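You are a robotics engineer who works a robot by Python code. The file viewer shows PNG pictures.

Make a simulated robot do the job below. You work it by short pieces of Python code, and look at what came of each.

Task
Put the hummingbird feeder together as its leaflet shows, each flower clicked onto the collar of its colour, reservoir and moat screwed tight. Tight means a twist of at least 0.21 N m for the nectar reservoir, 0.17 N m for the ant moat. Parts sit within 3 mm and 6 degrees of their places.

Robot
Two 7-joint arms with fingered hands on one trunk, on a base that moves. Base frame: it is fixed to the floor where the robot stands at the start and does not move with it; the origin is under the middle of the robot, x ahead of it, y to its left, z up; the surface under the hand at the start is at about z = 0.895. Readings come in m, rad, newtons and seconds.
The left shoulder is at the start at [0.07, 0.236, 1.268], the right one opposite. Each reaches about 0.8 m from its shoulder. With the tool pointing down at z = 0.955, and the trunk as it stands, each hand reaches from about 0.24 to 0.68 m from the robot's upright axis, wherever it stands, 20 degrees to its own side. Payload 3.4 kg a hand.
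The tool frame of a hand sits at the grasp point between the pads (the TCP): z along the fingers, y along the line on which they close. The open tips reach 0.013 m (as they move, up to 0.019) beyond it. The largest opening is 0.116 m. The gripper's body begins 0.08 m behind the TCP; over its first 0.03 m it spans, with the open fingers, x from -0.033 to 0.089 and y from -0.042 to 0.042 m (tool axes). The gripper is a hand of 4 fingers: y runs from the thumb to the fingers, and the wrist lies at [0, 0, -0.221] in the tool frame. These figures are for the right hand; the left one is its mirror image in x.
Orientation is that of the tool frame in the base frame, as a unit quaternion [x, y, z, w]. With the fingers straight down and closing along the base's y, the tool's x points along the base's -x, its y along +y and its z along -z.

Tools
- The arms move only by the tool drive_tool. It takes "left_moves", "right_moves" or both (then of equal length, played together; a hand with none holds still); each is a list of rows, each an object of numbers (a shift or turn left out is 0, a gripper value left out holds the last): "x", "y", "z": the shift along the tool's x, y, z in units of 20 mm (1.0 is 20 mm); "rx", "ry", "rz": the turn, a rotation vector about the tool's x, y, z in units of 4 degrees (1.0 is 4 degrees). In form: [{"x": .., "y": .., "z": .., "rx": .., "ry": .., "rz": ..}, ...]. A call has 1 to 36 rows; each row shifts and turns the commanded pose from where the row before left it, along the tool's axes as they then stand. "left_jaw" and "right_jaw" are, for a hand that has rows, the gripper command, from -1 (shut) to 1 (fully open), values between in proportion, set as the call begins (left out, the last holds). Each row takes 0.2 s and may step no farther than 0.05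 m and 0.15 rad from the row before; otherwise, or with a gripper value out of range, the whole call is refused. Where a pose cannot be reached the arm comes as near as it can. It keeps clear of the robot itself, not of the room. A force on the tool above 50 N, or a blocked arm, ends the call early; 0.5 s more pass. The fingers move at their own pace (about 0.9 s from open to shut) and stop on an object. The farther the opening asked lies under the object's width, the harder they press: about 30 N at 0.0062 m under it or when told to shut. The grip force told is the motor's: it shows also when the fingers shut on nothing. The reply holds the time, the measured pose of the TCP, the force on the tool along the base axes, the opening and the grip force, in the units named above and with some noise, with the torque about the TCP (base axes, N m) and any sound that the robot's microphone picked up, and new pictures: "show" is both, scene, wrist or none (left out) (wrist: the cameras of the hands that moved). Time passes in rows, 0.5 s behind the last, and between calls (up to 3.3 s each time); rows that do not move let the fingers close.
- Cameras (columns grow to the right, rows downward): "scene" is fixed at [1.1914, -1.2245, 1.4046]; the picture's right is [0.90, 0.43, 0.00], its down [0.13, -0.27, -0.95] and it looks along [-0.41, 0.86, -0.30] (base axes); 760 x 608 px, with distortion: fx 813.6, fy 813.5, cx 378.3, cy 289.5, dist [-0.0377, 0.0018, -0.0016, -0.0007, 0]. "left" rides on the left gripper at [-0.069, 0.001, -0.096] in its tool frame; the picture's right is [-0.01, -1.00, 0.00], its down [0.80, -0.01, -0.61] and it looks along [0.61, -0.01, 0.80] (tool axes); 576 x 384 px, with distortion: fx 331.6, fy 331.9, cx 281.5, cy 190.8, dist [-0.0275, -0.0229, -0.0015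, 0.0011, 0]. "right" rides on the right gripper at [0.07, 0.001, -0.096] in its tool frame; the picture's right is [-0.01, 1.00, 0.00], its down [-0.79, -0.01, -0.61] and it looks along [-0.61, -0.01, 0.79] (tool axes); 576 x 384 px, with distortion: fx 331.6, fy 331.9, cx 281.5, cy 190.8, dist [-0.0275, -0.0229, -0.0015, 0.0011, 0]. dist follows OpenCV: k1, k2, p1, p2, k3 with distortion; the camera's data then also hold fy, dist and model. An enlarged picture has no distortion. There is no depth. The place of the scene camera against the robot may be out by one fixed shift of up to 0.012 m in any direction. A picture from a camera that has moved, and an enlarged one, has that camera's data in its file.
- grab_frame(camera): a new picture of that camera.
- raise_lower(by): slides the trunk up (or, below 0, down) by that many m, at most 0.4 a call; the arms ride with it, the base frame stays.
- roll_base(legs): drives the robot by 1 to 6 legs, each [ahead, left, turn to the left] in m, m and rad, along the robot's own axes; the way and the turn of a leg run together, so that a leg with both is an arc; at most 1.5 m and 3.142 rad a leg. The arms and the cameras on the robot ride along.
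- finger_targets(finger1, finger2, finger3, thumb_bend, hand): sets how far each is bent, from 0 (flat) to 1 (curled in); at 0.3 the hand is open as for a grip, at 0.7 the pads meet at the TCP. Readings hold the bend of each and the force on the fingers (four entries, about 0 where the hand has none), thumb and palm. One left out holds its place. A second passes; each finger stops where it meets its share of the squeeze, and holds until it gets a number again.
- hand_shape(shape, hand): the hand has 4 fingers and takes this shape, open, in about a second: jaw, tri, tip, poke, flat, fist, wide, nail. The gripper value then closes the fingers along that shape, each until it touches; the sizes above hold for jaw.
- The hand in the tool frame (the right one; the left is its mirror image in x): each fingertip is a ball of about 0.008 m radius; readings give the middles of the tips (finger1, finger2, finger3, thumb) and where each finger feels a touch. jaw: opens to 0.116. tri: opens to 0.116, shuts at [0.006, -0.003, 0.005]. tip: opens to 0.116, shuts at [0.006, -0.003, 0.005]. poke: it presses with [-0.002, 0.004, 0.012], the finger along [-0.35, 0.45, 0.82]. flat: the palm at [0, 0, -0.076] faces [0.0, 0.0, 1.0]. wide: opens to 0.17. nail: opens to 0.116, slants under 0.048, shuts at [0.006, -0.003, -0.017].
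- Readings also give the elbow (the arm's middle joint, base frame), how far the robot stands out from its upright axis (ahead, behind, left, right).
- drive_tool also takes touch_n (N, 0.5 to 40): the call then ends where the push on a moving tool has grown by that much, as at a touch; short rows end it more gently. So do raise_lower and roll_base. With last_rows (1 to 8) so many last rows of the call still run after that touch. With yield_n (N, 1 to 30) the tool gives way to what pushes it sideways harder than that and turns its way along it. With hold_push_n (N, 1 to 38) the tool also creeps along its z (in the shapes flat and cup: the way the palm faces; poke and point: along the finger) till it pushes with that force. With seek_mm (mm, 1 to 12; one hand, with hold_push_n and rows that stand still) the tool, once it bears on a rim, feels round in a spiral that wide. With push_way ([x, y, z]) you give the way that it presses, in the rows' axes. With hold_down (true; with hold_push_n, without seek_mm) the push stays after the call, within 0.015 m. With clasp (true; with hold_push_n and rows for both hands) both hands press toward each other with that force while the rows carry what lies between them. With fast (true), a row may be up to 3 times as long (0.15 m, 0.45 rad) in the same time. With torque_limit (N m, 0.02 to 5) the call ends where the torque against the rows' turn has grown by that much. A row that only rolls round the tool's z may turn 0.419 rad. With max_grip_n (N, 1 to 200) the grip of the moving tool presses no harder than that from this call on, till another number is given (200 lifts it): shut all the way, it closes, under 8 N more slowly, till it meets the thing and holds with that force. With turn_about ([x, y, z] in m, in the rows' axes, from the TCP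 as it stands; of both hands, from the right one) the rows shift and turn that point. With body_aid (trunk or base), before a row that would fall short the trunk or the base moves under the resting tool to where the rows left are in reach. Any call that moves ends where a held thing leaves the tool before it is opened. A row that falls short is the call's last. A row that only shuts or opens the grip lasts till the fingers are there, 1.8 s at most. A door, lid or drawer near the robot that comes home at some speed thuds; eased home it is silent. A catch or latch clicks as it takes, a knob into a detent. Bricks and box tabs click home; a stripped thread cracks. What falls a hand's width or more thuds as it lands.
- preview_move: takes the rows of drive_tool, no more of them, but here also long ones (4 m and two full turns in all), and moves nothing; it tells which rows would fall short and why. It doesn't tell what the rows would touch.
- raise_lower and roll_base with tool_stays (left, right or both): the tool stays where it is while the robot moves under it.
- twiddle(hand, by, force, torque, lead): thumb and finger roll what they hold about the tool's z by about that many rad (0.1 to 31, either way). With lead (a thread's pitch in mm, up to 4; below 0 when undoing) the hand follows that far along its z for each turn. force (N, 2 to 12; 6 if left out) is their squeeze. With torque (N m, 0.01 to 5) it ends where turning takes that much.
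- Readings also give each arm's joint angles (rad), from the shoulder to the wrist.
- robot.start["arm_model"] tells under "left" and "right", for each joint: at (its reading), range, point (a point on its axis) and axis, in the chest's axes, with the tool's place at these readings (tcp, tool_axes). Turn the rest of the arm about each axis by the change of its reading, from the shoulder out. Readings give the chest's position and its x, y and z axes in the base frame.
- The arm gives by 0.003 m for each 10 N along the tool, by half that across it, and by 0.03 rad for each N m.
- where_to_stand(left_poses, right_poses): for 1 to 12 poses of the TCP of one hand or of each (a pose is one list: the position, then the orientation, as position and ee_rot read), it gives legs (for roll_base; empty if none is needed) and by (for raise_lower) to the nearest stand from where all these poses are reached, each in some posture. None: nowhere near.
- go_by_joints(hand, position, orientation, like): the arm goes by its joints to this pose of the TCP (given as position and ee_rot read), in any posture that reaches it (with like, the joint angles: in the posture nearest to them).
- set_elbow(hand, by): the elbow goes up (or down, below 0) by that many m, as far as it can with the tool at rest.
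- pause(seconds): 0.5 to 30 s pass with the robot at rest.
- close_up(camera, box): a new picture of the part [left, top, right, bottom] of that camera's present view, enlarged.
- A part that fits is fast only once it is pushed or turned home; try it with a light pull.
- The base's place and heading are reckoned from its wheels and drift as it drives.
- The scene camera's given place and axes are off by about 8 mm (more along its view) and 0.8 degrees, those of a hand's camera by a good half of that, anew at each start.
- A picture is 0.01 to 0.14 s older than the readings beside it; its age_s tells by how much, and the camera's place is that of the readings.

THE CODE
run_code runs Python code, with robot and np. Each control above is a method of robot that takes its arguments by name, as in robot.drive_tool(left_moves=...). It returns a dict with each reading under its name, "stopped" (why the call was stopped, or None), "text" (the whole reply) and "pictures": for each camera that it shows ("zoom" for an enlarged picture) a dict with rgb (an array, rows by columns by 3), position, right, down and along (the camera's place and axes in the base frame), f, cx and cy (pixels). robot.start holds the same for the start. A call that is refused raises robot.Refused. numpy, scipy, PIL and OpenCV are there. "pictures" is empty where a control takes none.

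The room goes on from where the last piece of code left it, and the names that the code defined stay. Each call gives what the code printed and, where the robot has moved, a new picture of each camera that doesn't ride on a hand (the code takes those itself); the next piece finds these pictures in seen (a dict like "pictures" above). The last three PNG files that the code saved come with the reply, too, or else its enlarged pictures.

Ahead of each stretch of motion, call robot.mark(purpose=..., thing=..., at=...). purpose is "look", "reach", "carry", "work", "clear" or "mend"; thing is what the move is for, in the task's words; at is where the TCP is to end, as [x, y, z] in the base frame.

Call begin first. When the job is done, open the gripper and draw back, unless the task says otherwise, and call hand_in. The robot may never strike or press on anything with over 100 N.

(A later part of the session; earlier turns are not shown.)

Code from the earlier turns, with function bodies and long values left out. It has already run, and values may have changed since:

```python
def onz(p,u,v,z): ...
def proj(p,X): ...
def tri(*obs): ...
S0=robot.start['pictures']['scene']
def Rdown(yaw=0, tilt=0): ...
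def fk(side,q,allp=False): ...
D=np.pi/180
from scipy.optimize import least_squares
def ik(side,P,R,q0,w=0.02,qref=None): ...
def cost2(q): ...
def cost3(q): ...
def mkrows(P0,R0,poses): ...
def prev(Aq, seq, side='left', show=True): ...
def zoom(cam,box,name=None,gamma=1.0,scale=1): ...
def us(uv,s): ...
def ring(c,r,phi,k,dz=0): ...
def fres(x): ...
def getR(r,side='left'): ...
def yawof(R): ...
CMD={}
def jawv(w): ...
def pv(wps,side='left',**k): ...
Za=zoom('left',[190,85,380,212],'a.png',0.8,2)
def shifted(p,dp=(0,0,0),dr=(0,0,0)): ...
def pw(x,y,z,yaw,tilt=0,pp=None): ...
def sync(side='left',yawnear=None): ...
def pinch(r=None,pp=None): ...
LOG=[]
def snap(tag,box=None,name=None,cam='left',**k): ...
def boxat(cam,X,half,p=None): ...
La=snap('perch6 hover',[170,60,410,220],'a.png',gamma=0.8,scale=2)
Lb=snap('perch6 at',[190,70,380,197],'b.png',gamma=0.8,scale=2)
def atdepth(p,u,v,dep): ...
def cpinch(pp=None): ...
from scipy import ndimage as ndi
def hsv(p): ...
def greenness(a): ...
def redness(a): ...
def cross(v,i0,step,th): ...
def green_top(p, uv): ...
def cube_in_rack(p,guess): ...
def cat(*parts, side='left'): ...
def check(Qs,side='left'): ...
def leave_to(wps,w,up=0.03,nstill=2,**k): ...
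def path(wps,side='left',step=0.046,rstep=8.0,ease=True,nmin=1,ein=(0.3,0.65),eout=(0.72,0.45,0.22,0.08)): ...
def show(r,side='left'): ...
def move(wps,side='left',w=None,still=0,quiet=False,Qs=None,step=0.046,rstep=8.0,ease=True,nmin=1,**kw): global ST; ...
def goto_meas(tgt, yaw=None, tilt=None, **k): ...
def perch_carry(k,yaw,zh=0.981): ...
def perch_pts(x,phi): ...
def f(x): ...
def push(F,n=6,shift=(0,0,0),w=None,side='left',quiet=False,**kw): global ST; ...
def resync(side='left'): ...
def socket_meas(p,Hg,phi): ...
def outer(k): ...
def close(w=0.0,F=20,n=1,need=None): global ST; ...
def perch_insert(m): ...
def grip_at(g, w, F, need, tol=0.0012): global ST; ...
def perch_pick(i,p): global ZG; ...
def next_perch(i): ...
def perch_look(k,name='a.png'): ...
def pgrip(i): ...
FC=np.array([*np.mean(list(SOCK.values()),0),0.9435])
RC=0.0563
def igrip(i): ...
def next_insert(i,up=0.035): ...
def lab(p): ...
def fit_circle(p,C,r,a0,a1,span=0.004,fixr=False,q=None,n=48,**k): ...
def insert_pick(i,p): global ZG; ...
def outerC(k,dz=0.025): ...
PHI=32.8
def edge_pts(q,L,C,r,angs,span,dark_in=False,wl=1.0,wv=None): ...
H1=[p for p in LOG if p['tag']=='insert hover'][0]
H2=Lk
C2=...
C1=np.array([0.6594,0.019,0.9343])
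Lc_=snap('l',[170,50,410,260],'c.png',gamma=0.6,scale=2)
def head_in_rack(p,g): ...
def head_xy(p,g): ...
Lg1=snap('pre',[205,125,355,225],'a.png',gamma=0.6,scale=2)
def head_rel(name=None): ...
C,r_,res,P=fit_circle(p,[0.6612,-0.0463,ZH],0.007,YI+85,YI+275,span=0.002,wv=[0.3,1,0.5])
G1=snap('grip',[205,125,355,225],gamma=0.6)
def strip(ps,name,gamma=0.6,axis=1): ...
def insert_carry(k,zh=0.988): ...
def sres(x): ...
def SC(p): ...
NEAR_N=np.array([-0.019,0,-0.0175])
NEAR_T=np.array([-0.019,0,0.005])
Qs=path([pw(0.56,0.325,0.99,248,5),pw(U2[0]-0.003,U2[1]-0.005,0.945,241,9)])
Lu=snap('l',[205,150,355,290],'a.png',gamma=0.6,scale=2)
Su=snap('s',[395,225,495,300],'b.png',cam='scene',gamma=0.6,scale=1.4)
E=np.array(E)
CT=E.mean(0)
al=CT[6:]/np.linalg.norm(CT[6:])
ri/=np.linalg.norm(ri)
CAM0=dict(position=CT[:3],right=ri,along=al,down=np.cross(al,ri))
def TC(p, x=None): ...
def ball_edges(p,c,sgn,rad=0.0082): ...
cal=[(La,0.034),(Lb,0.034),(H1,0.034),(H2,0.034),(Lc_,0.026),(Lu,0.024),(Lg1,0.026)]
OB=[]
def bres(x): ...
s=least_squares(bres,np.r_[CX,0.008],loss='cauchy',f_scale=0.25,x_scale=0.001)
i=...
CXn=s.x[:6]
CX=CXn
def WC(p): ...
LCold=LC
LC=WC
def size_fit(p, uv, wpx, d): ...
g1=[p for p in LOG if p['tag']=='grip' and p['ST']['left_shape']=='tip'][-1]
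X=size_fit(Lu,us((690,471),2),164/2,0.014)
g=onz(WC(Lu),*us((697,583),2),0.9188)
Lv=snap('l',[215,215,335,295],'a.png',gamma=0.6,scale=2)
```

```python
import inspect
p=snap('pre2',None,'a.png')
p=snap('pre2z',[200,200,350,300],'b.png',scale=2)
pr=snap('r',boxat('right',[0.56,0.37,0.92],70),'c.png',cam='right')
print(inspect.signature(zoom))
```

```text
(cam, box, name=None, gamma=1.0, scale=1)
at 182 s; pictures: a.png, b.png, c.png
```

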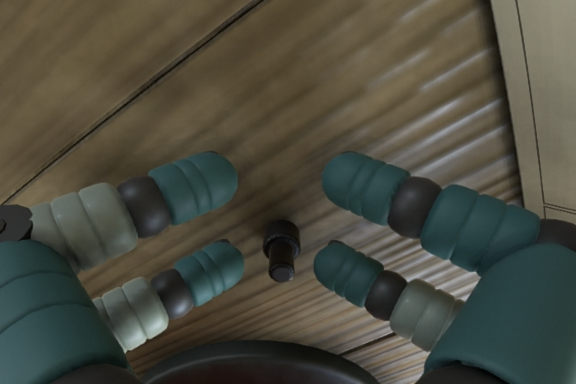

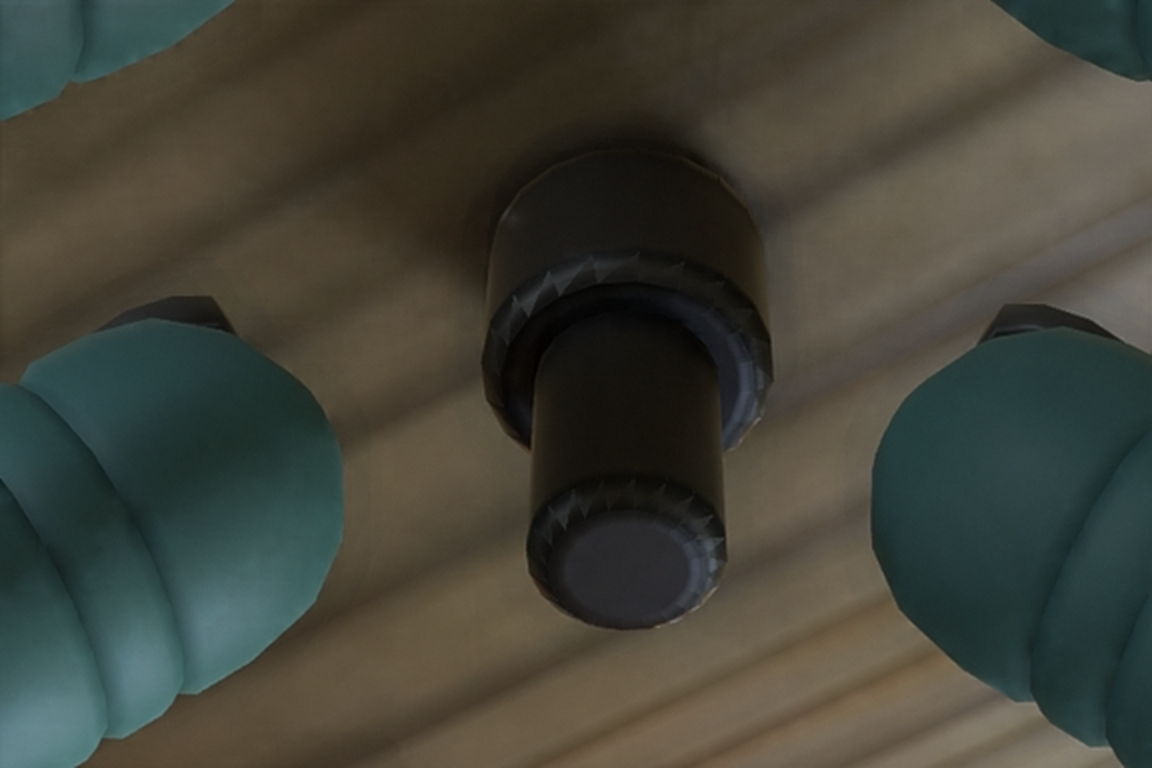

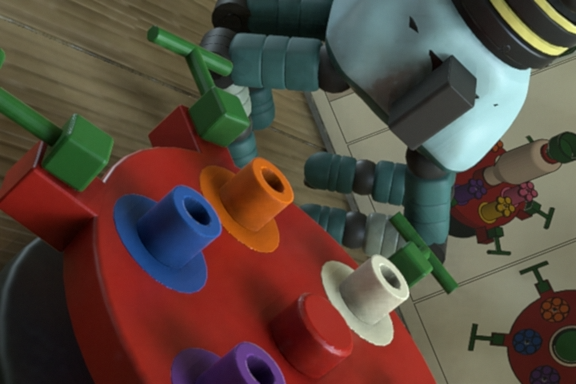

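```python
for i,p in enumerate(LOG):
    s=p['ST']; print(i,p['tag'],s['time'],s['left_shape'],s['left_grip_width'],s['left_gripper_force'],s['left_finger forces'],p['rgb'].shape, round(p['f']))
p=snap('rfull',None,'a.png',cam='right')
```

```text
in 44.4 tip 0.0094 30.0 [30.5, 0.0, 0.0, 0.1, 32.3, 0.1] (384, 576, 3) 2362
20 p1 pushed 45.4 tip 0.0097 29.9 [31.5, 0.1, 0.0, 0.1, 33.7, 0.0] (607, 760, 3) 5605
21 p1 pull 46.6 tip 0.0096 29.5 [29.5, 0.0, 0.0, 0.0, 32.5, 0.1] (384, 576, 3) 1265
22 p1 pull 46.6 tip 0.0096 29.5 [29.5, 0.0, 0.0, 0.0, 32.5, 0.1] (607, 760, 3) 12123
23 p1 pull 47.7 tip 0.0096 30.4 [29.4, 0.0, 0.0, 0.0, 30.9, 0.1] (384, 576, 3) 1265
24 p1 pull 47.7 tip 0.0096 30.4 [29.4, 0.0, 0.0, 0.0, 30.9, 0.1] (607, 760, 3) 12123
25 p1 push2 49.5 tip 0.0104 30.0 [35.4, 0.0, 0.0, 0.0, 35.8, 0.1] (607, 760, 3) 12123
26 p1 pull2 51.0 tip 0.0099 29.7 [28.6, 0.1, 0.0, 0.0, 31.0, 0.0] (607, 760, 3) 12123
27 perch5 hover 57.3 tip 0.0349 0.0 [0.0, 0.0, 0.1, 0.1, 0.1, 0.0] (384, 576, 3) 992
28 p1 done 57.3 tip 0.0349 0.0 [0.0, 0.0, 0.1, 0.1, 0.1, 0.0] (607, 760, 3) 5605
29 grip 59.3 tip 0.0129 0.0 [1.5, 0.0, 0.0, 0.1, 1.1, 0.0] (384, 576, 3) 1266
30 perch over 5 63.9 tip 0.0093 18.0 [16.8, 0.1, 0.0, 0.1, 16.8, 0.1] (384, 576, 3) 1569
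31 s 63.9 tip 0.0093 18.0 [16.8, 0.1, 0.0, 0.1, 16.8, 0.1] (607, 760, 3) 12123
32 r 63.9 tip 0.0093 18.0 [16.8, 0.1, 0.0, 0.1, 16.8, 0.1] (384, 576, 3) 2371
33 now 63.9 tip 0.0093 18.0 [16.8, 0.1, 0.0, 0.1, 16.8, 0.1] (384, 576, 3) 1150
34 r 63.9 tip 0.0093 18.0 [16.8, 0.1, 0.0, 0.1, 16.8, 0.1] (384, 576, 3) 1898
35 now 66.0 tip 0.0093 17.5 [16.8, 0.1, 0.0, 0.1, 16.8, 0.1] (384, 576, 3) 1050
36 s 66.0 tip 0.0093 17.5 [16.8, 0.1, 0.0, 0.1, 16.8, 0.1] (607, 760, 3) 6159
37 r 66.0 tip 0.0093 17.5 [16.8, 0.1, 0.0, 0.1, 16.8, 0.1] (384, 576, 3) 2371
38 s 69.0 tip 0.0087 17.8 [16.9, 0.0, 0.0, 0.0, 16.4, 0.0] (607, 760, 3) 10261
39 r 69.0 tip 0.0087 17.8 [16.9, 0.0, 0.0, 0.0, 16.4, 0.0] (384, 576, 3) 2371
40 perch hover 77.2 tip 0.0346 0.0 [0.0, 0.1, 0.0, 0.0, 0.0, 0.0] (384, 576, 3) 992
41 s 77.2 tip 0.0346 0.0 [0.0, 0.1, 0.0, 0.0, 0.0, 0.0] (607, 760, 3) 5605
42 r 77.2 tip 0.0346 0.0 [0.0, 0.1, 0.0, 0.0, 0.0, 0.0] (384, 576, 3) 725
43 grip 80.3 tip 0.0095 9.6 [8.6, 0.0, 0.1, 0.0, 7.8, 0.0] (384, 576, 3) 1266
44 perch over 4 85.2 tip 0.0093 8.8 [7.8, 0.0, 0.0, 0.1, 7.8, 0.0] (384, 576, 3) 1569
45 view 85.2 tip 0.0093 8.8 [7.8, 0.0, 0.0, 0.1, 7.8, 0.0] (384, 576, 3) 699
46 s 85.2 tip 0.0093 8.8 [7.8, 0.0, 0.0, 0.1, 7.8, 0.0] (607, 760, 3) 12123
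47 r 85.2 tip 0.0093 8.8 [7.8, 0.0, 0.0, 0.1, 7.8, 0.0] (384, 576, 3) 2382
48 perch over 4 85.2 tip 0.0093 8.8 [7.8, 0.0, 0.0, 0.1, 7.8, 0.0] (384, 576, 3) 1569
49 view 85.2 tip 0.0093 8.8 [7.8, 0.0, 0.0, 0.1, 7.8, 0.0] (384, 576, 3) 699
50 s 87.6 tip 0.0097 19.8 [15.6, 0.0, 0.1, 0.0, 15.6, 0.0] (607, 760, 3) 12123
51 r 87.6 tip 0.0097 19.8 [15.6, 0.0, 0.1, 0.0, 15.6, 0.0] (384, 576, 3) 2382
52 view 87.6 tip 0.0097 19.8 [15.6, 0.0, 0.1, 0.0, 15.6, 0.0] (384, 576, 3) 699
53 perch hover 93.4 tip 0.033 0.0 [0.0, 0.0, 0.0, 0.0, 0.0, 0.1] (384, 576, 3) 992
54 perch over 3 103.0 tip 0.0113 23.7 [22.3, 0.0, 0.0, 0.1, 22.3, 0.0] (384, 576, 3) 1569
55 view 103.0 tip 0.0113 23.7 [22.3, 0.0, 0.0, 0.1, 22.3, 0.0] (384, 576, 3) 699
56 s 103.0 tip 0.0113 23.7 [22.3, 0.0, 0.0, 0.1, 22.3, 0.0] (607, 760, 3) 12123
57 r 103.0 tip 0.0113 23.7 [22.3, 0.0, 0.0, 0.1, 22.3, 0.0] (384, 576, 3) 2385
58 s 105.2 tip 0.0114 25.9 [25.5, 0.0, 0.1, 0.1, 26.1, 0.1] (607, 760, 3) 12123
59 r 105.2 tip 0.0114 25.9 [25.5, 0.0, 0.1, 0.1, 26.1, 0.1] (384, 576, 3) 2385
60 view 105.2 tip 0.0114 25.9 [25.5, 0.0, 0.1, 0.1, 26.1, 0.1] (384, 576, 3) 699
61 perch hover 113.5 tip 0.032 0.1 [0.0, 0.0, 0.1, 0.1, 0.0, 0.1] (384, 576, 3) 992
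62 perch over 1 121.8 tip 0.0096 17.1 [16.2, 0.0, 0.0, 0.0, 16.4, 0.0] (384, 576, 3) 1569
63 view 121.8 tip 0.0096 17.1 [16.2, 0.0, 0.0, 0.0, 16.4, 0.0] (384, 576, 3) 699
64 s 121.8 tip 0.0096 17.1 [16.2, 0.0, 0.0, 0.0, 16.4, 0.0] (607, 760, 3) 12123
65 r 121.8 tip 0.0096 17.1 [16.2, 0.0, 0.0, 0.0, 16.4, 0.0] (384, 576, 3) 2362
66 s 124.2 tip 0.0099 19.7 [17.9, 0.1, 0.1, 0.0, 18.9, 0.0] (607, 760, 3) 12123
67 r 124.2 tip 0.0099 19.7 [17.9, 0.1, 0.1, 0.0, 18.9, 0.0] (384, 576, 3) 2362
68 view 124.2 tip 0.0099 19.7 [17.9, 0.1, 0.1, 0.0, 18.9, 0.0] (384, 576, 3) 699
69 perch hover 132.3 tip 0.0352 0.0 [0.0, 0.1, 0.1, 0.1, 0.0, 0.0] (384, 576, 3) 992
70 perch over 2 141.0 tip 0.0121 28.8 [25.6, 0.0, 0.0, 0.0, 25.6, 0.0] (384, 576, 3) 1569
71 view 141.0 tip 0.0121 28.8 [25.6, 0.0, 0.0, 0.0, 25.6, 0.0] (384, 576, 3) 699
72 s 141.0 tip 0.0121 28.8 [25.6, 0.0, 0.0, 0.0, 25.6, 0.0] (607, 760, 3) 12123
73 r 141.0 tip 0.0121 28.8 [25.6, 0.0, 0.0, 0.0, 25.6, 0.0] (384, 576, 3) 2374
74 s 143.1 tip 0.0121 28.5 [26.9, 0.0, 0.1, 0.0, 27.3, 0.1] (607, 760, 3) 12123
75 r 143.1 tip 0.0121 28.5 [26.9, 0.0, 0.1, 0.0, 27.3, 0.1] (384, 576, 3) 2374
76 view 143.1 tip 0.0121 28.5 [26.9, 0.0, 0.1, 0.0, 27.3, 0.1] (384, 576, 3) 699
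77 insert hover 150.2 tip 0.0351 0.0 [0.0, 0.1, 0.0, 0.1, 0.1, 0.0] (384, 576, 3) 994
78 s 150.2 tip 0.0351 0.0 [0.0, 0.1, 0.0, 0.1, 0.1, 0.0] (607, 760, 3) 4746
79 r 150.2 tip 0.0351 0.0 [0.0, 0.1, 0.0, 0.1, 0.1, 0.0] (384, 576, 3) 673
80 grip 152.4 tip 0.0108 15.5 [14.1, 0.0, 0.1, 0.1, 13.8, 0.0] (384, 576, 3) 1266
81 insert over 153.6 tip 0.007 0.1 [0.0, 0.0, 0.0, 0.1, 0.0, 0.1] (384, 576, 3) 933
82 s 153.6 tip 0.007 0.1 [0.0, 0.0, 0.0, 0.1, 0.0, 0.1] (607, 760, 3) 12123
83 r 153.6 tip 0.007 0.1 [0.0, 0.0, 0.0, 0.1, 0.0, 0.1] (384, 576, 3) 2382
84 s 153.6 tip 0.007 0.1 [0.0, 0.0, 0.0, 0.1, 0.0, 0.1] (607, 760, 3) 12123
85 r 153.6 tip 0.007 0.1 [0.0, 0.0, 0.0, 0.1, 0.0, 0.1] (384, 576, 3) 2590
86 insert hover 157.0 tip 0.0334 0.0 [0.0, 0.0, 0.0, 0.0, 0.0, 0.0] (384, 576, 3) 996
87 s 157.0 tip 0.0334 0.0 [0.0, 0.0, 0.0, 0.0, 0.0, 0.0] (607, 760, 3) 12123
88 s 158.1 tip 0.0334 0.1 [0.0, 0.2, 0.0, 0.1, 0.0, 0.1] (607, 760, 3) 12123
89 grip 160.1 tip 0.0096 8.4 [8.2, 0.0, 0.1, 0.0, 8.2, 0.1] (384, 576, 3) 1266
90 s 160.1 tip 0.0096 8.4 [8.2, 0.0, 0.1, 0.0, 8.2, 0.1] (607, 760, 3) 12123
91 s 162.7 tip 0.0076 0.1 [0.1, 0.0, 0.0, 0.0, 0.1, 0.1] (607, 760, 3) 10305
92 r 162.7 tip 0.0076 0.1 [0.1, 0.0, 0.0, 0.0, 0.1, 0.1] (384, 576, 3) 1533
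93 l 162.7 tip 0.0076 0.1 [0.1, 0.0, 0.0, 0.0, 0.1, 0.1] (384, 576, 3) 332
94 s 166.2 nail 0.0263 0.0 [0.1, 0.0, 0.0, 0.0, 0.0, 0.1] (607, 760, 3) 6847
95 l 166.2 nail 0.0263 0.0 [0.1, 0.0, 0.0, 0.0, 0.0, 0.1] (384, 576, 3) 332
96 l 166.2 nail 0.0263 0.0 [0.1, 0.0, 0.0, 0.0, 0.0, 0.1] (384, 576, 3) 602
97 insert hover 166.2 nail 0.0263 0.0 [0.1, 0.0, 0.0, 0.0, 0.0, 0.1] (384, 576, 3) 1799
98 fallen 166.2 nail 0.0263 0.0 [0.1, 0.0, 0.0, 0.0, 0.0, 0.1] (384, 576, 3) 1819
99 insert hover 168.1 nail 0.0263 0.0 [0.0, 0.0, 0.0, 0.0, 0.0, 0.0] (384, 576, 3) 1059
100 pre 169.0 nail 0.0263 0.1 [0.0, 0.1, 0.1, 0.0, 0.0, 0.0] (384, 576, 3) 1270
101 s 169.0 nail 0.0263 0.1 [0.0, 0.1, 0.1, 0.0, 0.0, 0.0] (607, 760, 3) 12123
102 pre 169.8 nail 0.0263 0.1 [0.1, 0.0, 0.0, 0.1, 0.0, 0.1] (384, 576, 3) 1270
103 grip 171.0 nail 0.0078 5.2 [0.2, 0.1, 0.0, 0.0, 1.1, 0.0] (384, 576, 3) 1270
104 grip 171.9 nail 0.0072 2.8 [2.6, 0.0, 0.0, 0.0, 2.5, 0.0] (384, 576, 3) 1270
105 s 171.9 nail 0.0072 2.8 [2.6, 0.0, 0.0, 0.0, 2.5, 0.0] (607, 760, 3) 12123
106 grip 174.4 nail 0.0072 2.7 [2.6, 0.0, 0.1, 0.1, 2.4, 0.0] (384, 576, 3) 1270
107 s 174.4 nail 0.0072 2.7 [2.6, 0.0, 0.1, 0.1, 2.4, 0.0] (607, 760, 3) 12123
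108 s 177.7 nail 0.0 2.9 [0.0, 0.0, 0.1, 0.1, 0.0, 0.0] (607, 760, 3) 7723
109 r 177.7 nail 0.0 2.9 [0.0, 0.0, 0.1, 0.1, 0.0, 0.0] (384, 576, 3) 332
110 l 177.7 nail 0.0 2.9 [0.0, 0.0, 0.1, 0.1, 0.0, 0.0] (384, 576, 3) 332
111 l 177.7 nail 0.0 2.9 [0.0, 0.0, 0.1, 0.1, 0.0, 0.0] (384, 576, 3) 2305
112 l 180.5 nail 0.024 0.1 [0.0, 0.1, 0.0, 0.1, 0.1, 0.0] (384, 576, 3) 906
113 s 180.5 nail 0.024 0.1 [0.0, 0.1, 0.0, 0.1, 0.1, 0.0] (607, 760, 3) 6176
114 l 182.0 nail 0.024 0.1 [0.1, 0.0, 0.0, 0.0, 0.1, 0.1] (384, 576, 3) 1581
115 s 182.0 nail 0.024 0.1 [0.1, 0.0, 0.0, 0.0, 0.1, 0.1] (607, 760, 3) 12123
116 pre2 182.0 nail 0.024 0.1 [0.1, 0.0, 0.0, 0.0, 0.1, 0.1] (384, 576, 3) 332
117 pre2z 182.0 nail 0.024 0.1 [0.1, 0.0, 0.0, 0.0, 0.1, 0.1] (384, 576, 3) 1264
118 r 182.0 nail 0.024 0.1 [0.1, 0.0, 0.0, 0.0, 0.1, 0.1] (384, 576, 3) 1359
at 182 s; pictures: a.png
```

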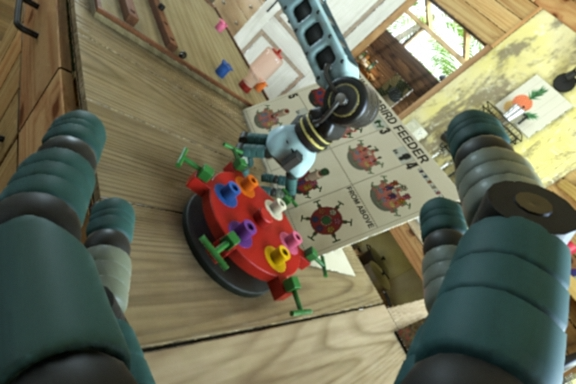

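```python
from PIL import Image
for i,p in enumerate(LOG[:20]):
    s=p['ST']; print(i,p['tag'],s['time'],s['left_shape'],s['left_grip_width'],s['left_gripper_force'],s['left_bend'],p['rgb'].shape, round(p['f']))
def mosaic(ids,name,cols=2,w=576,h=384,gamma=0.75):
    ims=[Image.fromarray((255*(LOG[i]['rgb']/255.)**gamma).astype(np.uint8)).resize((w,h)) for i in ids]
    rows=(len(ims)+cols-1)//cols; M=Image.new('RGB',(w*cols,h*rows))
    for k,im in enumerate(ims): M.paste(im,((k%cols)*w,(k//cols)*h))
    M.save(name)
mosaic([102,103,104,106,105,107],'a.png')
mosaic([80,89,90,93,88,110],'b.png')
for i in [80,89,93,103,104,106,110]: print(i,LOG[i]['ST']['left_bend'],LOG[i]['ST']['left_fingertips'])
```

```text
0 perch6 hover 30.2 tip 0.0326 0.0 [0.58, 0.58, 0.59, 0.59] (384, 576, 3) 789
1 perch6 at 31.7 tip 0.0326 0.1 [0.58, 0.58, 0.59, 0.59] (384, 576, 3) 998
2 perch6 at 31.7 tip 0.0326 0.1 [0.58, 0.58, 0.59, 0.59] (607, 760, 3) 10265
3 perch6 grip 33.8 tip 0.0096 12.2 [0.67, 0.72, 0.72, 0.67] (384, 576, 3) 998
4 perch6 grip 33.8 tip 0.0096 12.2 [0.67, 0.72, 0.72, 0.67] (607, 760, 3) 10265
5 p1 hover 38.3 tip 0.0087 8.3 [0.67, 0.71, 0.72, 0.67] (384, 576, 3) 332
6 p1 hover 38.3 tip 0.0087 8.3 [0.67, 0.71, 0.72, 0.67] (384, 576, 3) 694
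7 p1 hover 38.3 tip 0.0087 8.3 [0.67, 0.71, 0.72, 0.67] (384, 576, 3) 1050
8 p1 hover 38.3 tip 0.0087 8.3 [0.67, 0.71, 0.72, 0.67] (607, 760, 3) 9303
9 p1 hover 38.3 tip 0.0087 8.3 [0.67, 0.71, 0.72, 0.67] (384, 576, 3) 1565
10 p1 hover 38.3 tip 0.0087 8.3 [0.67, 0.71, 0.72, 0.67] (384, 576, 3) 1269
11 p1 low 39.1 tip 0.0087 7.9 [0.67, 0.71, 0.72, 0.67] (384, 576, 3) 1576
12 p1 low 39.1 tip 0.0087 7.9 [0.67, 0.71, 0.72, 0.67] (607, 760, 3) 12123
13 p1 low 39.1 tip 0.0087 7.9 [0.67, 0.71, 0.72, 0.67] (384, 576, 3) 2366
14 p1 in 41.0 tip 0.0087 9.6 [0.67, 0.71, 0.72, 0.67] (384, 576, 3) 1265
15 p1 in 41.0 tip 0.0087 9.6 [0.67, 0.71, 0.72, 0.67] (607, 760, 3) 5605
16 p1 in 44.4 tip 0.0094 30.0 [0.67, 0.72, 0.72, 0.67] (384, 576, 3) 1265
17 p1 in 44.4 tip 0.0094 30.0 [0.67, 0.72, 0.72, 0.67] (607, 760, 3) 5605
18 p1 in 44.4 tip 0.0094 30.0 [0.67, 0.72, 0.72, 0.67] (607, 760, 3) 12123
19 p1 in 44.4 tip 0.0094 30.0 [0.67, 0.72, 0.72, 0.67] (384, 576, 3) 2362
80 [0.72, 0.72, 0.72, 0.67] [[-0.0191, 0.0055, 0.0021], [0.0191, 0.0047, 0.0021], [0.0189, -0.0048, 0.0017], [-0.017, -0.0085, 0.0019]]
89 [0.67, 0.72, 0.71, 0.67] [[-0.0203, 0.0133, 0.0039], [0.0188, 0.0063, 0.0025], [0.019, -0.0062, 0.0022], [-0.0195, -0.0117, 0.0043]]
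93 [0.67, 0.67, 0.67, 0.67] [[-0.0188, 0.0119, 0.0045], [0.019, 0.0117, 0.005], [0.02, -0.012, 0.0051], [-0.0183, -0.0125, 0.0048]]
103 [0.71, 0.76, 0.76, 0.48] [[-0.0198, 0.0155, -0.0174], [0.019, 0.0073, -0.0167], [0.0183, -0.0063, -0.0166], [-0.0191, -0.015, -0.0181]]
104 [0.72, 0.76, 0.76, 0.48] [[-0.0184, 0.0132, -0.0176], [0.0195, 0.007, -0.0177], [0.0186, -0.0076, -0.0186], [-0.0192, -0.0127, -0.0184]]
106 [0.72, 0.76, 0.76, 0.48] [[-0.0184, 0.0132, -0.0176], [0.0195, 0.007, -0.0177], [0.0186, -0.0076, -0.0186], [-0.0192, -0.0127, -0.0184]]
110 [0.76, 0.76, 0.76, 0.53] [[-0.019, 0.0075, -0.0173], [0.0189, 0.0059, -0.0158], [0.0194, -0.0058, -0.0163], [-0.0196, -0.0073, -0.0169]]
at 182 s; pictures: a.png, b.png
```

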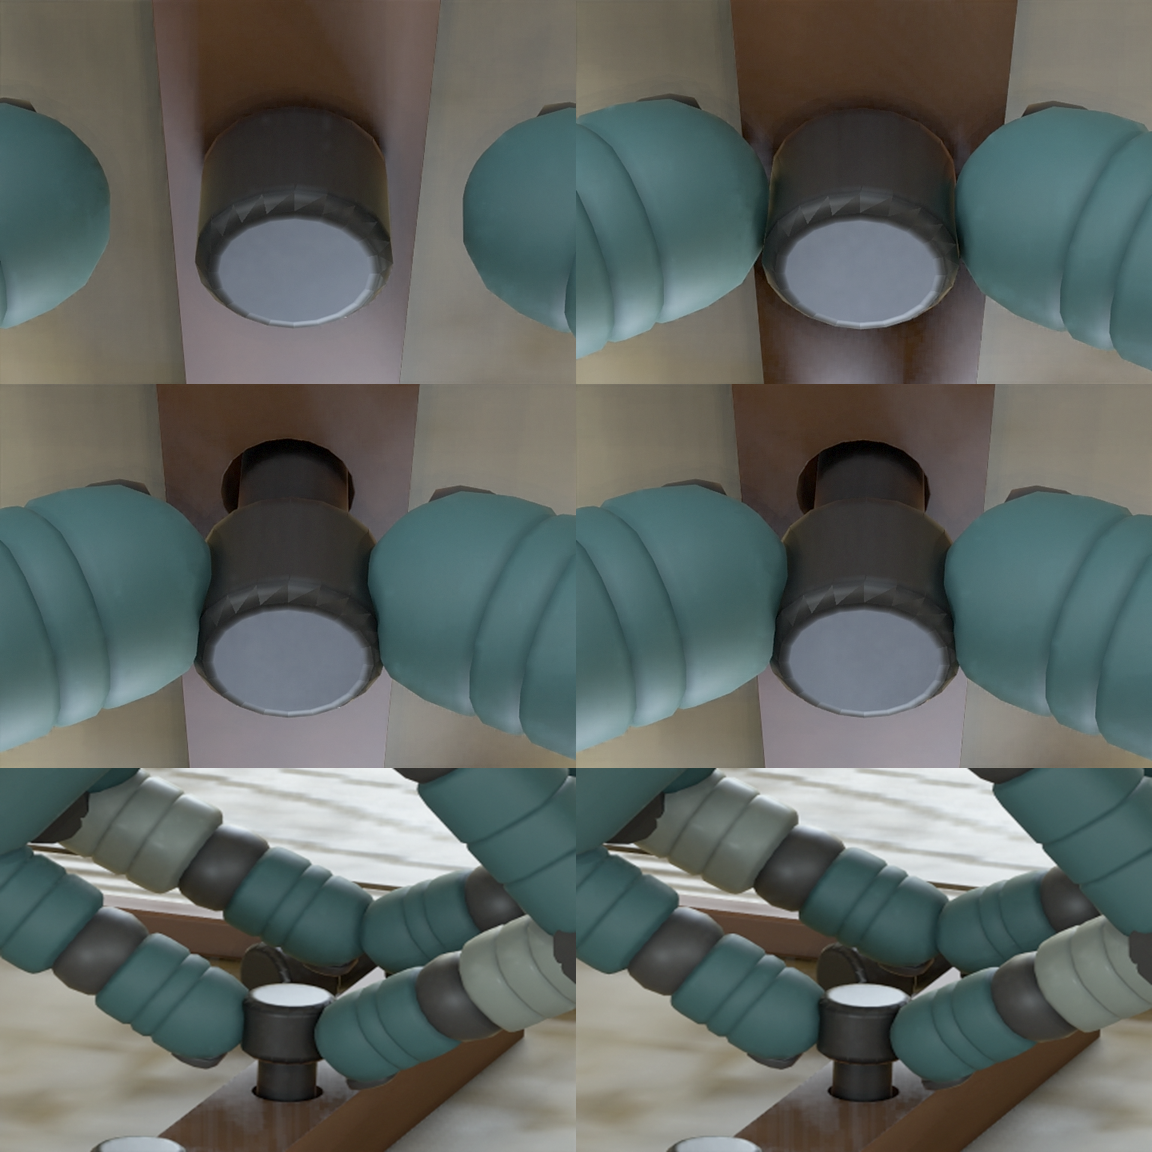

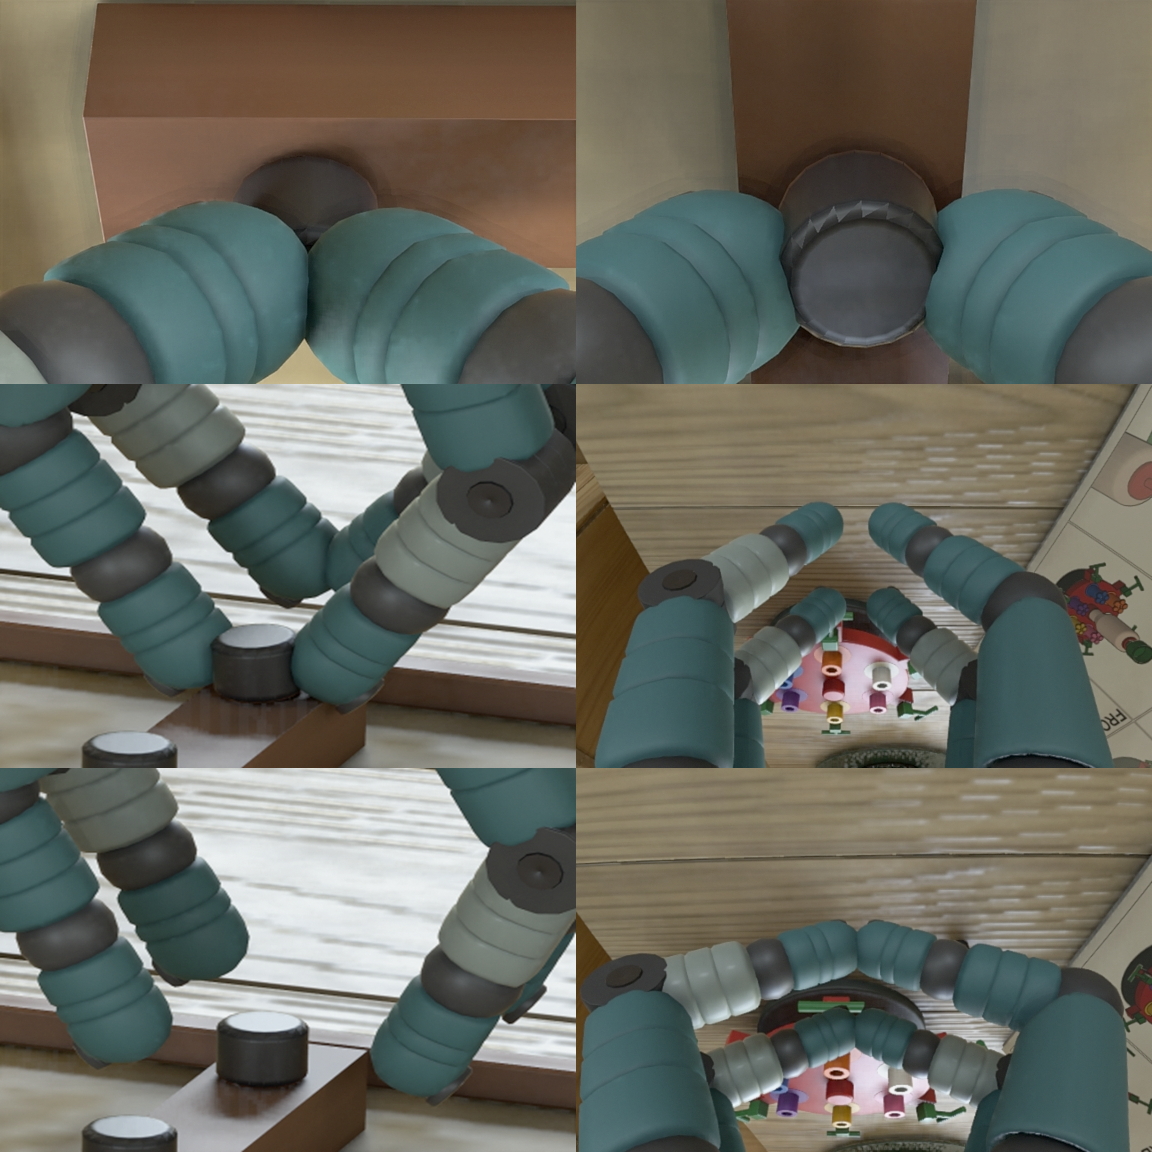

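```python
robot.mark(purpose='mend',thing='fallen insert',at=[float(v) for v in CMD['left']['P']])
r=close(0.0,1,n=1,need=0.5)
p=snap('stem grip',[225,225,325,292],'a.png',gamma=0.75)
ps=snap('s',boxat('scene',[0.551,0.36,0.912],22,SC(S0)),'b.png',cam='scene',gamma=0.75)
```

```text
t 183.4 stop: None | pinch [0.552  0.3593 0.9132] F [0.3, -0.1, 0.4] w 0.0 g 1.1 q [1.114, 0.913, -1.407, 1.546, -1.967, 1.47, 0.71] {'left_mean force': [0.04, -0.27, 0.23]}
   tips [[-0.0191, 0.008, -0.0173], [0.0195, 0.0116, -0.0174], [0.019, -0.0104, -0.0173], [-0.0191, -0.0055, -0.0168]] [0.0, 1.9, 1.9, 0.1, 0.0, 0.0]
at 183 s; pictures: scene, a.png, b.png
```

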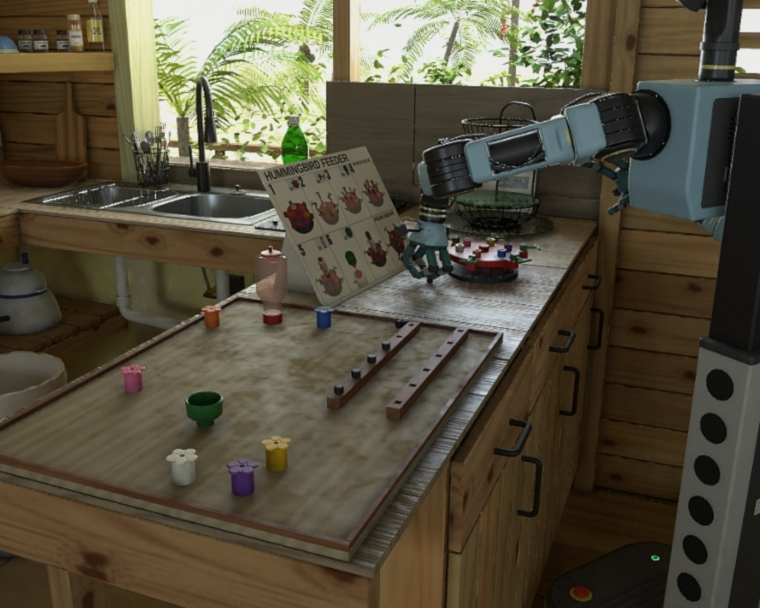

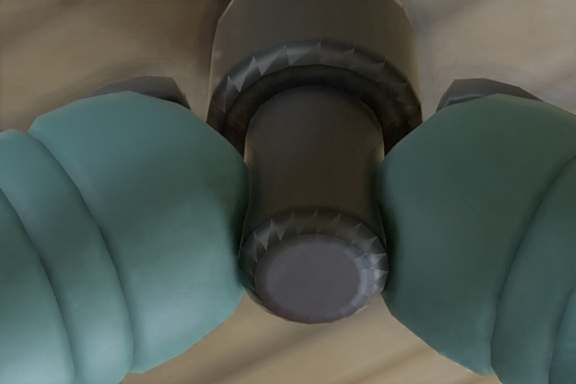

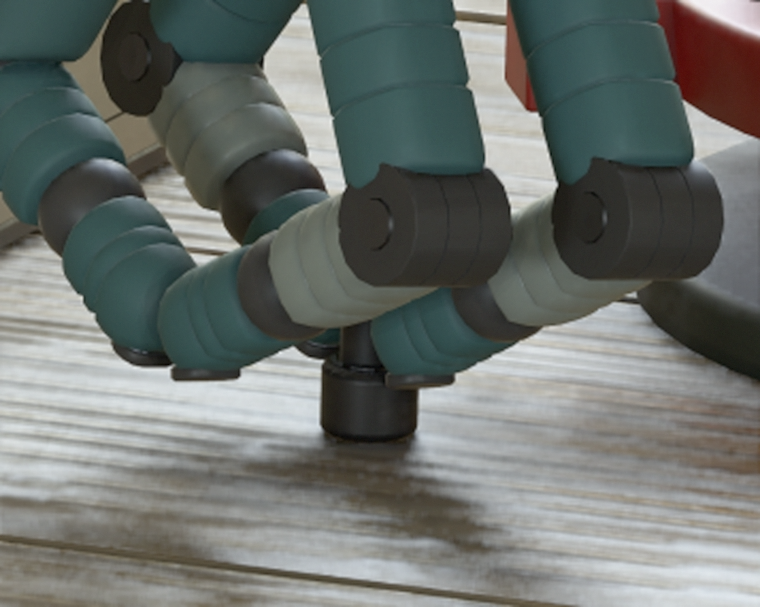

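```python
c=cpinch()
r=move([pw(c[0],c[1],c[2]+0.004,241,9)],still=2)
print(r['left_fingertips'],r['left_finger forces'])
i0=len(LOG)
p=snap('stem lift',[225,225,325,292])
r=robot.pause(seconds=2); ST=r; print(r['time'],r['left_fingertips'],r['left_finger forces'])
p=snap('stem lift2',[225,225,325,292])
ps=snap('s',boxat('scene',[0.551,0.36,0.912],22,SC(S0)),cam='scene')
mosaic([i0-2,i0,i0+1,i0+2],'a.png')
```

```text
t 184.3 stop: None | pinch [0.5504 0.3601 0.9166] F [0.0, 0.1, -0.5] w 0.0 g 0.8 q [1.119, 0.916, -1.405, 1.55, -1.963, 1.477, 0.709] {'left_mean force': [-0.05, 0.34, 0.06]}
   err mm [ 0.8 -1.7 -2.4] deg [-0.27 -0.23  0.18] rows 3 elbow [0.6907, 0.1012, 1.1924]
[[-0.0191, 0.008, -0.0173], [0.0186, 0.0109, -0.0163], [0.0185, -0.011, -0.0156], [-0.0191, -0.0055, -0.0168]] [0.1, 2.8, 2.7, 0.0, 0.1, 0.0]
186.3 [[-0.0191, 0.008, -0.0173], [0.0186, 0.0109, -0.0163], [0.0185, -0.011, -0.0156], [-0.0191, -0.0055, -0.0168]] [0.0, 2.8, 2.7, 0.0, 0.1, 0.1]
at 186 s; pictures: scene, a.png
```

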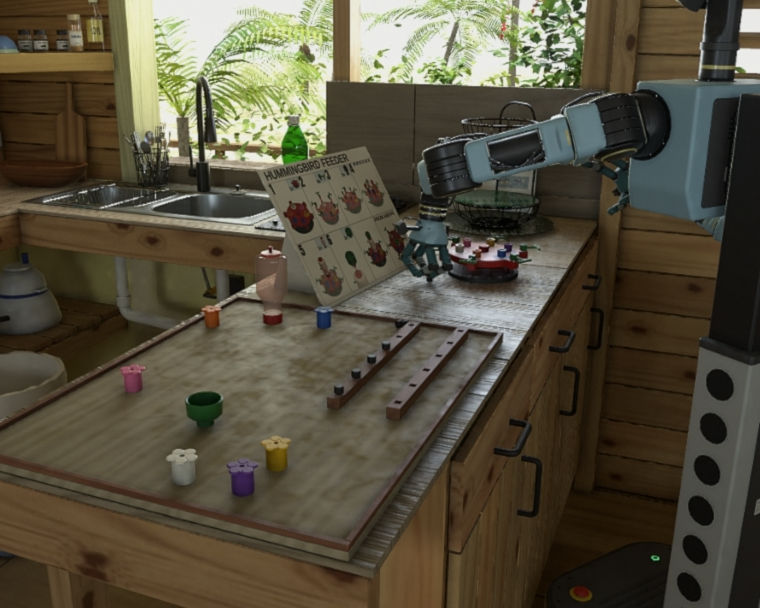

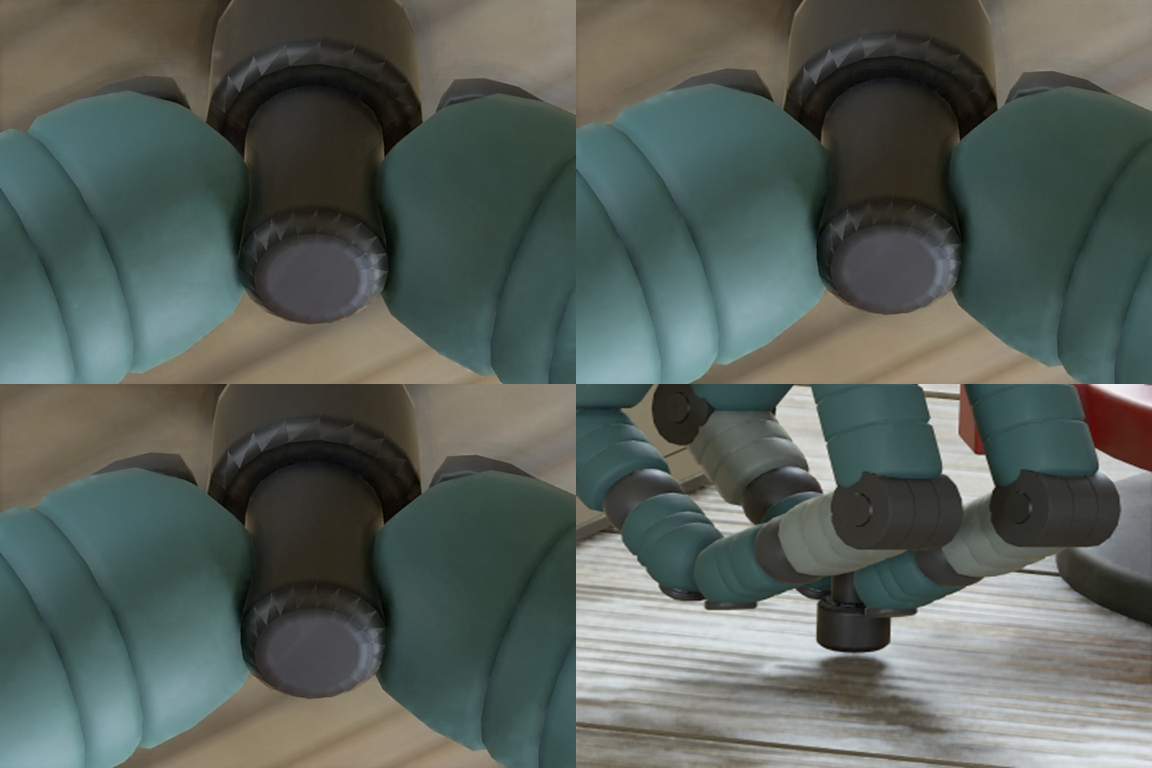

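```python
def zlay(tilt,gap=0.003):
    th=(tilt-9)*D; return 0.8955+0.018*np.cos(th)+0.007*np.sin(th)+gap
wps=[pw(0.556,0.32,0.921,232,12),pw(0.575,0.26,0.921,200,40),pw(0.585,0.235,zlay(70,0.003),180,70)]
Qs=path(wps,step=0.03,rstep=7.0); print(len(Qs)); check(Qs)
robot.mark(purpose='mend',thing='fallen insert',at=[float(v) for v in Qs[-1][:3]])
r=move(None,Qs=Qs,still=2)
print(r['left_fingertips'],r['left_finger forces'])
i1=len(LOG)
p=snap('stem turned',[225,225,325,292])
ps=snap('s',boxat('scene',pinch(),22,SC(S0)),cam='scene')
p=snap('l')
mosaic([i0+1,i1,i1+1,i1+2],'a.png')
```

```text
17
Traceback (most recent call last):
  File "code84", line 4, in <module>
    Qs=path(wps,step=0.03,rstep=7.0); print(len(Qs)); check(Qs)
                                                      ~~~~~^^^^
  File "code37", line 54, in check
    assert t.startswith('every'),t
           ~~~~~~~~~~~~^^^^^^^^^
AssertionError: left hand would fall short: row 12, 13, 14 (row 12: joint 3, 5 at its end (1 is at the shoulder); short by 0.005 m and 0.122 rad; another posture of the arm reaches the last pose; with body_aid the robot looks for a place from which the rows are in reach)
at 186 s; pictures: scene
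```

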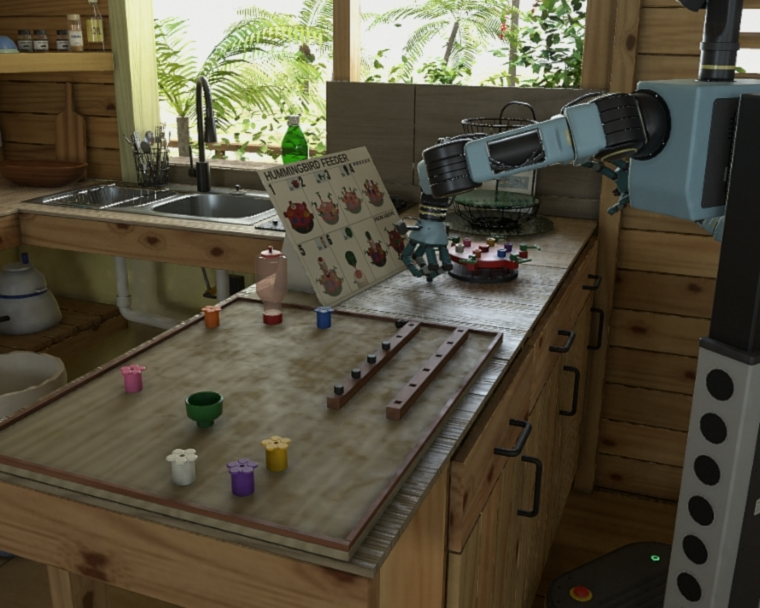

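```python
print([ (j['range']) for j in robot.start['arm_model']['left']['joints']] if 'joints' in robot.start['arm_model']['left'] else robot.start['arm_model']['left'])
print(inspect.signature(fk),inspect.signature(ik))
def prev(Qs,side='left'):
    c=CMD[side]; rows=mkrows(c['P'],c['R'],[(q[:3],Rdown(q[3],q[4])) for q in Qs])
    return robot.preview_move(**{side+'_moves':rows})['text']
for (x,y) in [(0.585,0.235),(0.54,0.22)]:
  for Y in [120,135,150,165,200,220,241]:
    for T in [60,70]:
        wps=[pw(0.553,0.32,0.921,241+(Y-241)*0.15,12),pw(x,y+0.02,0.921,241+(Y-241)*0.7,35),pw(x,y,zlay(T),Y,T)]
        Qs=path(wps,step=0.03,rstep=7.0); print(x,y,Y,T,len(Qs),prev(Qs)[:140])
```

```text
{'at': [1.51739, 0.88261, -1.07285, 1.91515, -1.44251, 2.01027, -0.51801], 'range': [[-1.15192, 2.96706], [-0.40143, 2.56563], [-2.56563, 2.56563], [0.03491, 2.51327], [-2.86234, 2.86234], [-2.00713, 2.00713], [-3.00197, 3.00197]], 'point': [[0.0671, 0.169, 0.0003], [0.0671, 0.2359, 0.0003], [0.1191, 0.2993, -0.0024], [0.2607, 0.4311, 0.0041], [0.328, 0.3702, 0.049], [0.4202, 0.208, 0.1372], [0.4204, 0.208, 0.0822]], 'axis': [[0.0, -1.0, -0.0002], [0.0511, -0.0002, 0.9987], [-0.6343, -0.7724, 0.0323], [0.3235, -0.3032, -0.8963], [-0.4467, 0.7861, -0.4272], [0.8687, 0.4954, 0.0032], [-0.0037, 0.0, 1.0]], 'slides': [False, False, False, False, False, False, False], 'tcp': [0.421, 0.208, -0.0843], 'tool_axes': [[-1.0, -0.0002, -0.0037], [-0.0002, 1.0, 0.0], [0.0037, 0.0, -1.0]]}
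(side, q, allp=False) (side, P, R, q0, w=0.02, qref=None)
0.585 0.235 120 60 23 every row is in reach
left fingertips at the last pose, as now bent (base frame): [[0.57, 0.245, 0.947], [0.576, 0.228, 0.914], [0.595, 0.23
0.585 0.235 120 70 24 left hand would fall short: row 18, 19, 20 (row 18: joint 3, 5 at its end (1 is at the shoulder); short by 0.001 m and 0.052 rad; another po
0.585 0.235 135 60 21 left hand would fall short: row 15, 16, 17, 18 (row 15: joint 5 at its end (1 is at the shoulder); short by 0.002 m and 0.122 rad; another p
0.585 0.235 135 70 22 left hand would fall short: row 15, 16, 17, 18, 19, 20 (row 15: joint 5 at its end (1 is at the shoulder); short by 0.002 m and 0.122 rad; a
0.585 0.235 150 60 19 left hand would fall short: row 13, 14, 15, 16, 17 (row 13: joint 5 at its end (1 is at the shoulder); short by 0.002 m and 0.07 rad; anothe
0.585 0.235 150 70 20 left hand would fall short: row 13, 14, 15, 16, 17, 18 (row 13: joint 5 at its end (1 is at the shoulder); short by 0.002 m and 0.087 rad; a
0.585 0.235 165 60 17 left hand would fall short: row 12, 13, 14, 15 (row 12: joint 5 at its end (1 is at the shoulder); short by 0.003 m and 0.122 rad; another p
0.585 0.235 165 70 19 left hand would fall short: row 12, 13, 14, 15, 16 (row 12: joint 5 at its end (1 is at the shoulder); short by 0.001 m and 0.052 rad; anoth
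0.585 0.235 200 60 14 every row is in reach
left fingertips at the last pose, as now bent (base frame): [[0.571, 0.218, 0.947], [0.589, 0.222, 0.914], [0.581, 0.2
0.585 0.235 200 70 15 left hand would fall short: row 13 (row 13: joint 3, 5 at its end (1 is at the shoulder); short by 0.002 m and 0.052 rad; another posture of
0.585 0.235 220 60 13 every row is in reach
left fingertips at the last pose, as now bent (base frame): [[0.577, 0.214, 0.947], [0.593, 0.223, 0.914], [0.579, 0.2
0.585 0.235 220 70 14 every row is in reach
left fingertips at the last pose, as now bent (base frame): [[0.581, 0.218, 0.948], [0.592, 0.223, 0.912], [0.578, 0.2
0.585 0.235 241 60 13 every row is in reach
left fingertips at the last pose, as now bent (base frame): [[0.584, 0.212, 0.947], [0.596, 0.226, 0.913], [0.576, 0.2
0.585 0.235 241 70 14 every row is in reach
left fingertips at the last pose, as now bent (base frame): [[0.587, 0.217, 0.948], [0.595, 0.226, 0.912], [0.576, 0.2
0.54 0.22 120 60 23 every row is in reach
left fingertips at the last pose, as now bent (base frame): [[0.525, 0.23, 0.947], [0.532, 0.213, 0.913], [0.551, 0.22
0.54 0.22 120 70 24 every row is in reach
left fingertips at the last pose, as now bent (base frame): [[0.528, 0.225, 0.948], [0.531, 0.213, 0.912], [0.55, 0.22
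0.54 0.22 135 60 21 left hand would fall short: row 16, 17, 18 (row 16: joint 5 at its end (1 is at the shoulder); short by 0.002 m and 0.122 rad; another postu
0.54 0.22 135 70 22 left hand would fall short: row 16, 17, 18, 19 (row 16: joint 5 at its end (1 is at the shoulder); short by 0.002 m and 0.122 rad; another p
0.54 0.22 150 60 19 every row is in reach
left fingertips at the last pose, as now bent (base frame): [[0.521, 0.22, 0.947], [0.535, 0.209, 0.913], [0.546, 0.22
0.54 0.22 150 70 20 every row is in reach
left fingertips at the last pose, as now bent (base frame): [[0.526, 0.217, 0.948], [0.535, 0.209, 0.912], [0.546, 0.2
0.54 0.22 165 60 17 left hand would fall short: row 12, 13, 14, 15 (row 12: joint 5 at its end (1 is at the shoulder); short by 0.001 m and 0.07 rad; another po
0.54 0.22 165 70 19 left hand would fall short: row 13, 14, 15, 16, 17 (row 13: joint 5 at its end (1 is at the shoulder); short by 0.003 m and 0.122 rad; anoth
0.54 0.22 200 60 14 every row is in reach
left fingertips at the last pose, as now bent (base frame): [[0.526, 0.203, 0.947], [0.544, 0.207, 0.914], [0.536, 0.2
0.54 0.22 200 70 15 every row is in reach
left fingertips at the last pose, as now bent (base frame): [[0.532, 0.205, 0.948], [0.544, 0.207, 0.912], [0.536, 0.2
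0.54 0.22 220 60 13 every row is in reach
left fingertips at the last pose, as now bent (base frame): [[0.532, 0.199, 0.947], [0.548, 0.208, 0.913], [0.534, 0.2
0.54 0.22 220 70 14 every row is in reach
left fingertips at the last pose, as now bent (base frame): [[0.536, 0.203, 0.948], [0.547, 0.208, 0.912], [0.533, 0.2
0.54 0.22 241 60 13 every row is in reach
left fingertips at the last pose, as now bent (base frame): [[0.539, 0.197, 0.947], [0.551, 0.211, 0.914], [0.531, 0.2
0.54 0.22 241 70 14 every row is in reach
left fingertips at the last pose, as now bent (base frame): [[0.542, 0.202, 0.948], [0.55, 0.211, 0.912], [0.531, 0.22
at 186 s; pictures: scene
```

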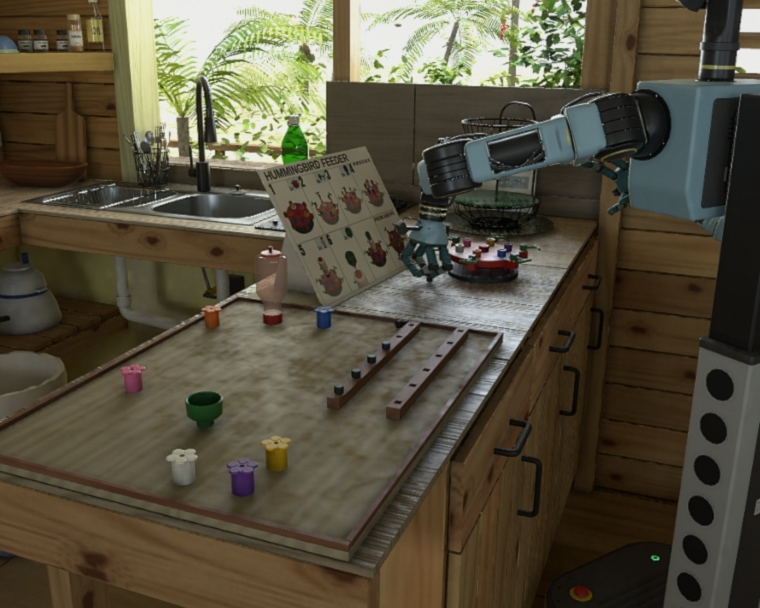

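```python
def wrist_report(Qs,q0=None,side='left',w=0.02):
    q=np.array(ST[side+'_joint angles']) if q0 is None else q0; out=[]
    for Q in Qs:
        res=ik(side,Q[:3],Rdown(Q[3],Q[4]),q,w)
        q=res[0] if isinstance(res,tuple) else res; out.append(res)
    return out
res=ik('left',CMD['left']['P'],CMD['left']['R'],np.array(ST['left_joint angles'])); print(res)
for Y1 in [200,220]:
  for k in [3,4,5]:
    C=ring(FC,RC,PHI*D,k)
    for Y in [90,110,130,150,170,190]:
        wps=[pw(0.54,0.22,0.92,Y1,10),pw(0.56,0.30,0.98,(Y1+Y)/2,35),pw(C[0],C[1],1.0,Y,85),pw(C[0],C[1],0.972,Y,85)]
        Qs=path(wps,step=0.046,rstep=8.0); print(Y1,k,Y,len(Qs),prev(Qs).split('\n')[0][:130])
```

```text
Traceback (most recent call last):
  File "code86", line 7, in <module>
    res=ik('left',CMD['left']['P'],CMD['left']['R'],np.array(ST['left_joint angles'])); print(res)
  File "code12", line 13, in ik
    s=least_squares(f,np.clip(q0,rg[:,0]+1e-3,rg[:,1]-1e-3),bounds=(rg[:,0],rg[:,1]))
  File "code12", line 12, in f
    return np.r_[(p-P)*10,Rot.from_matrix(r@R.T).as_rotvec()*2,w*(q-qref)]
                                            ^^^
AttributeError: 'scipy.spatial.transform._rotation.Rotation' object has no attribute 'T'
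at 186 s; pictures: none, as the robot has not moved
```

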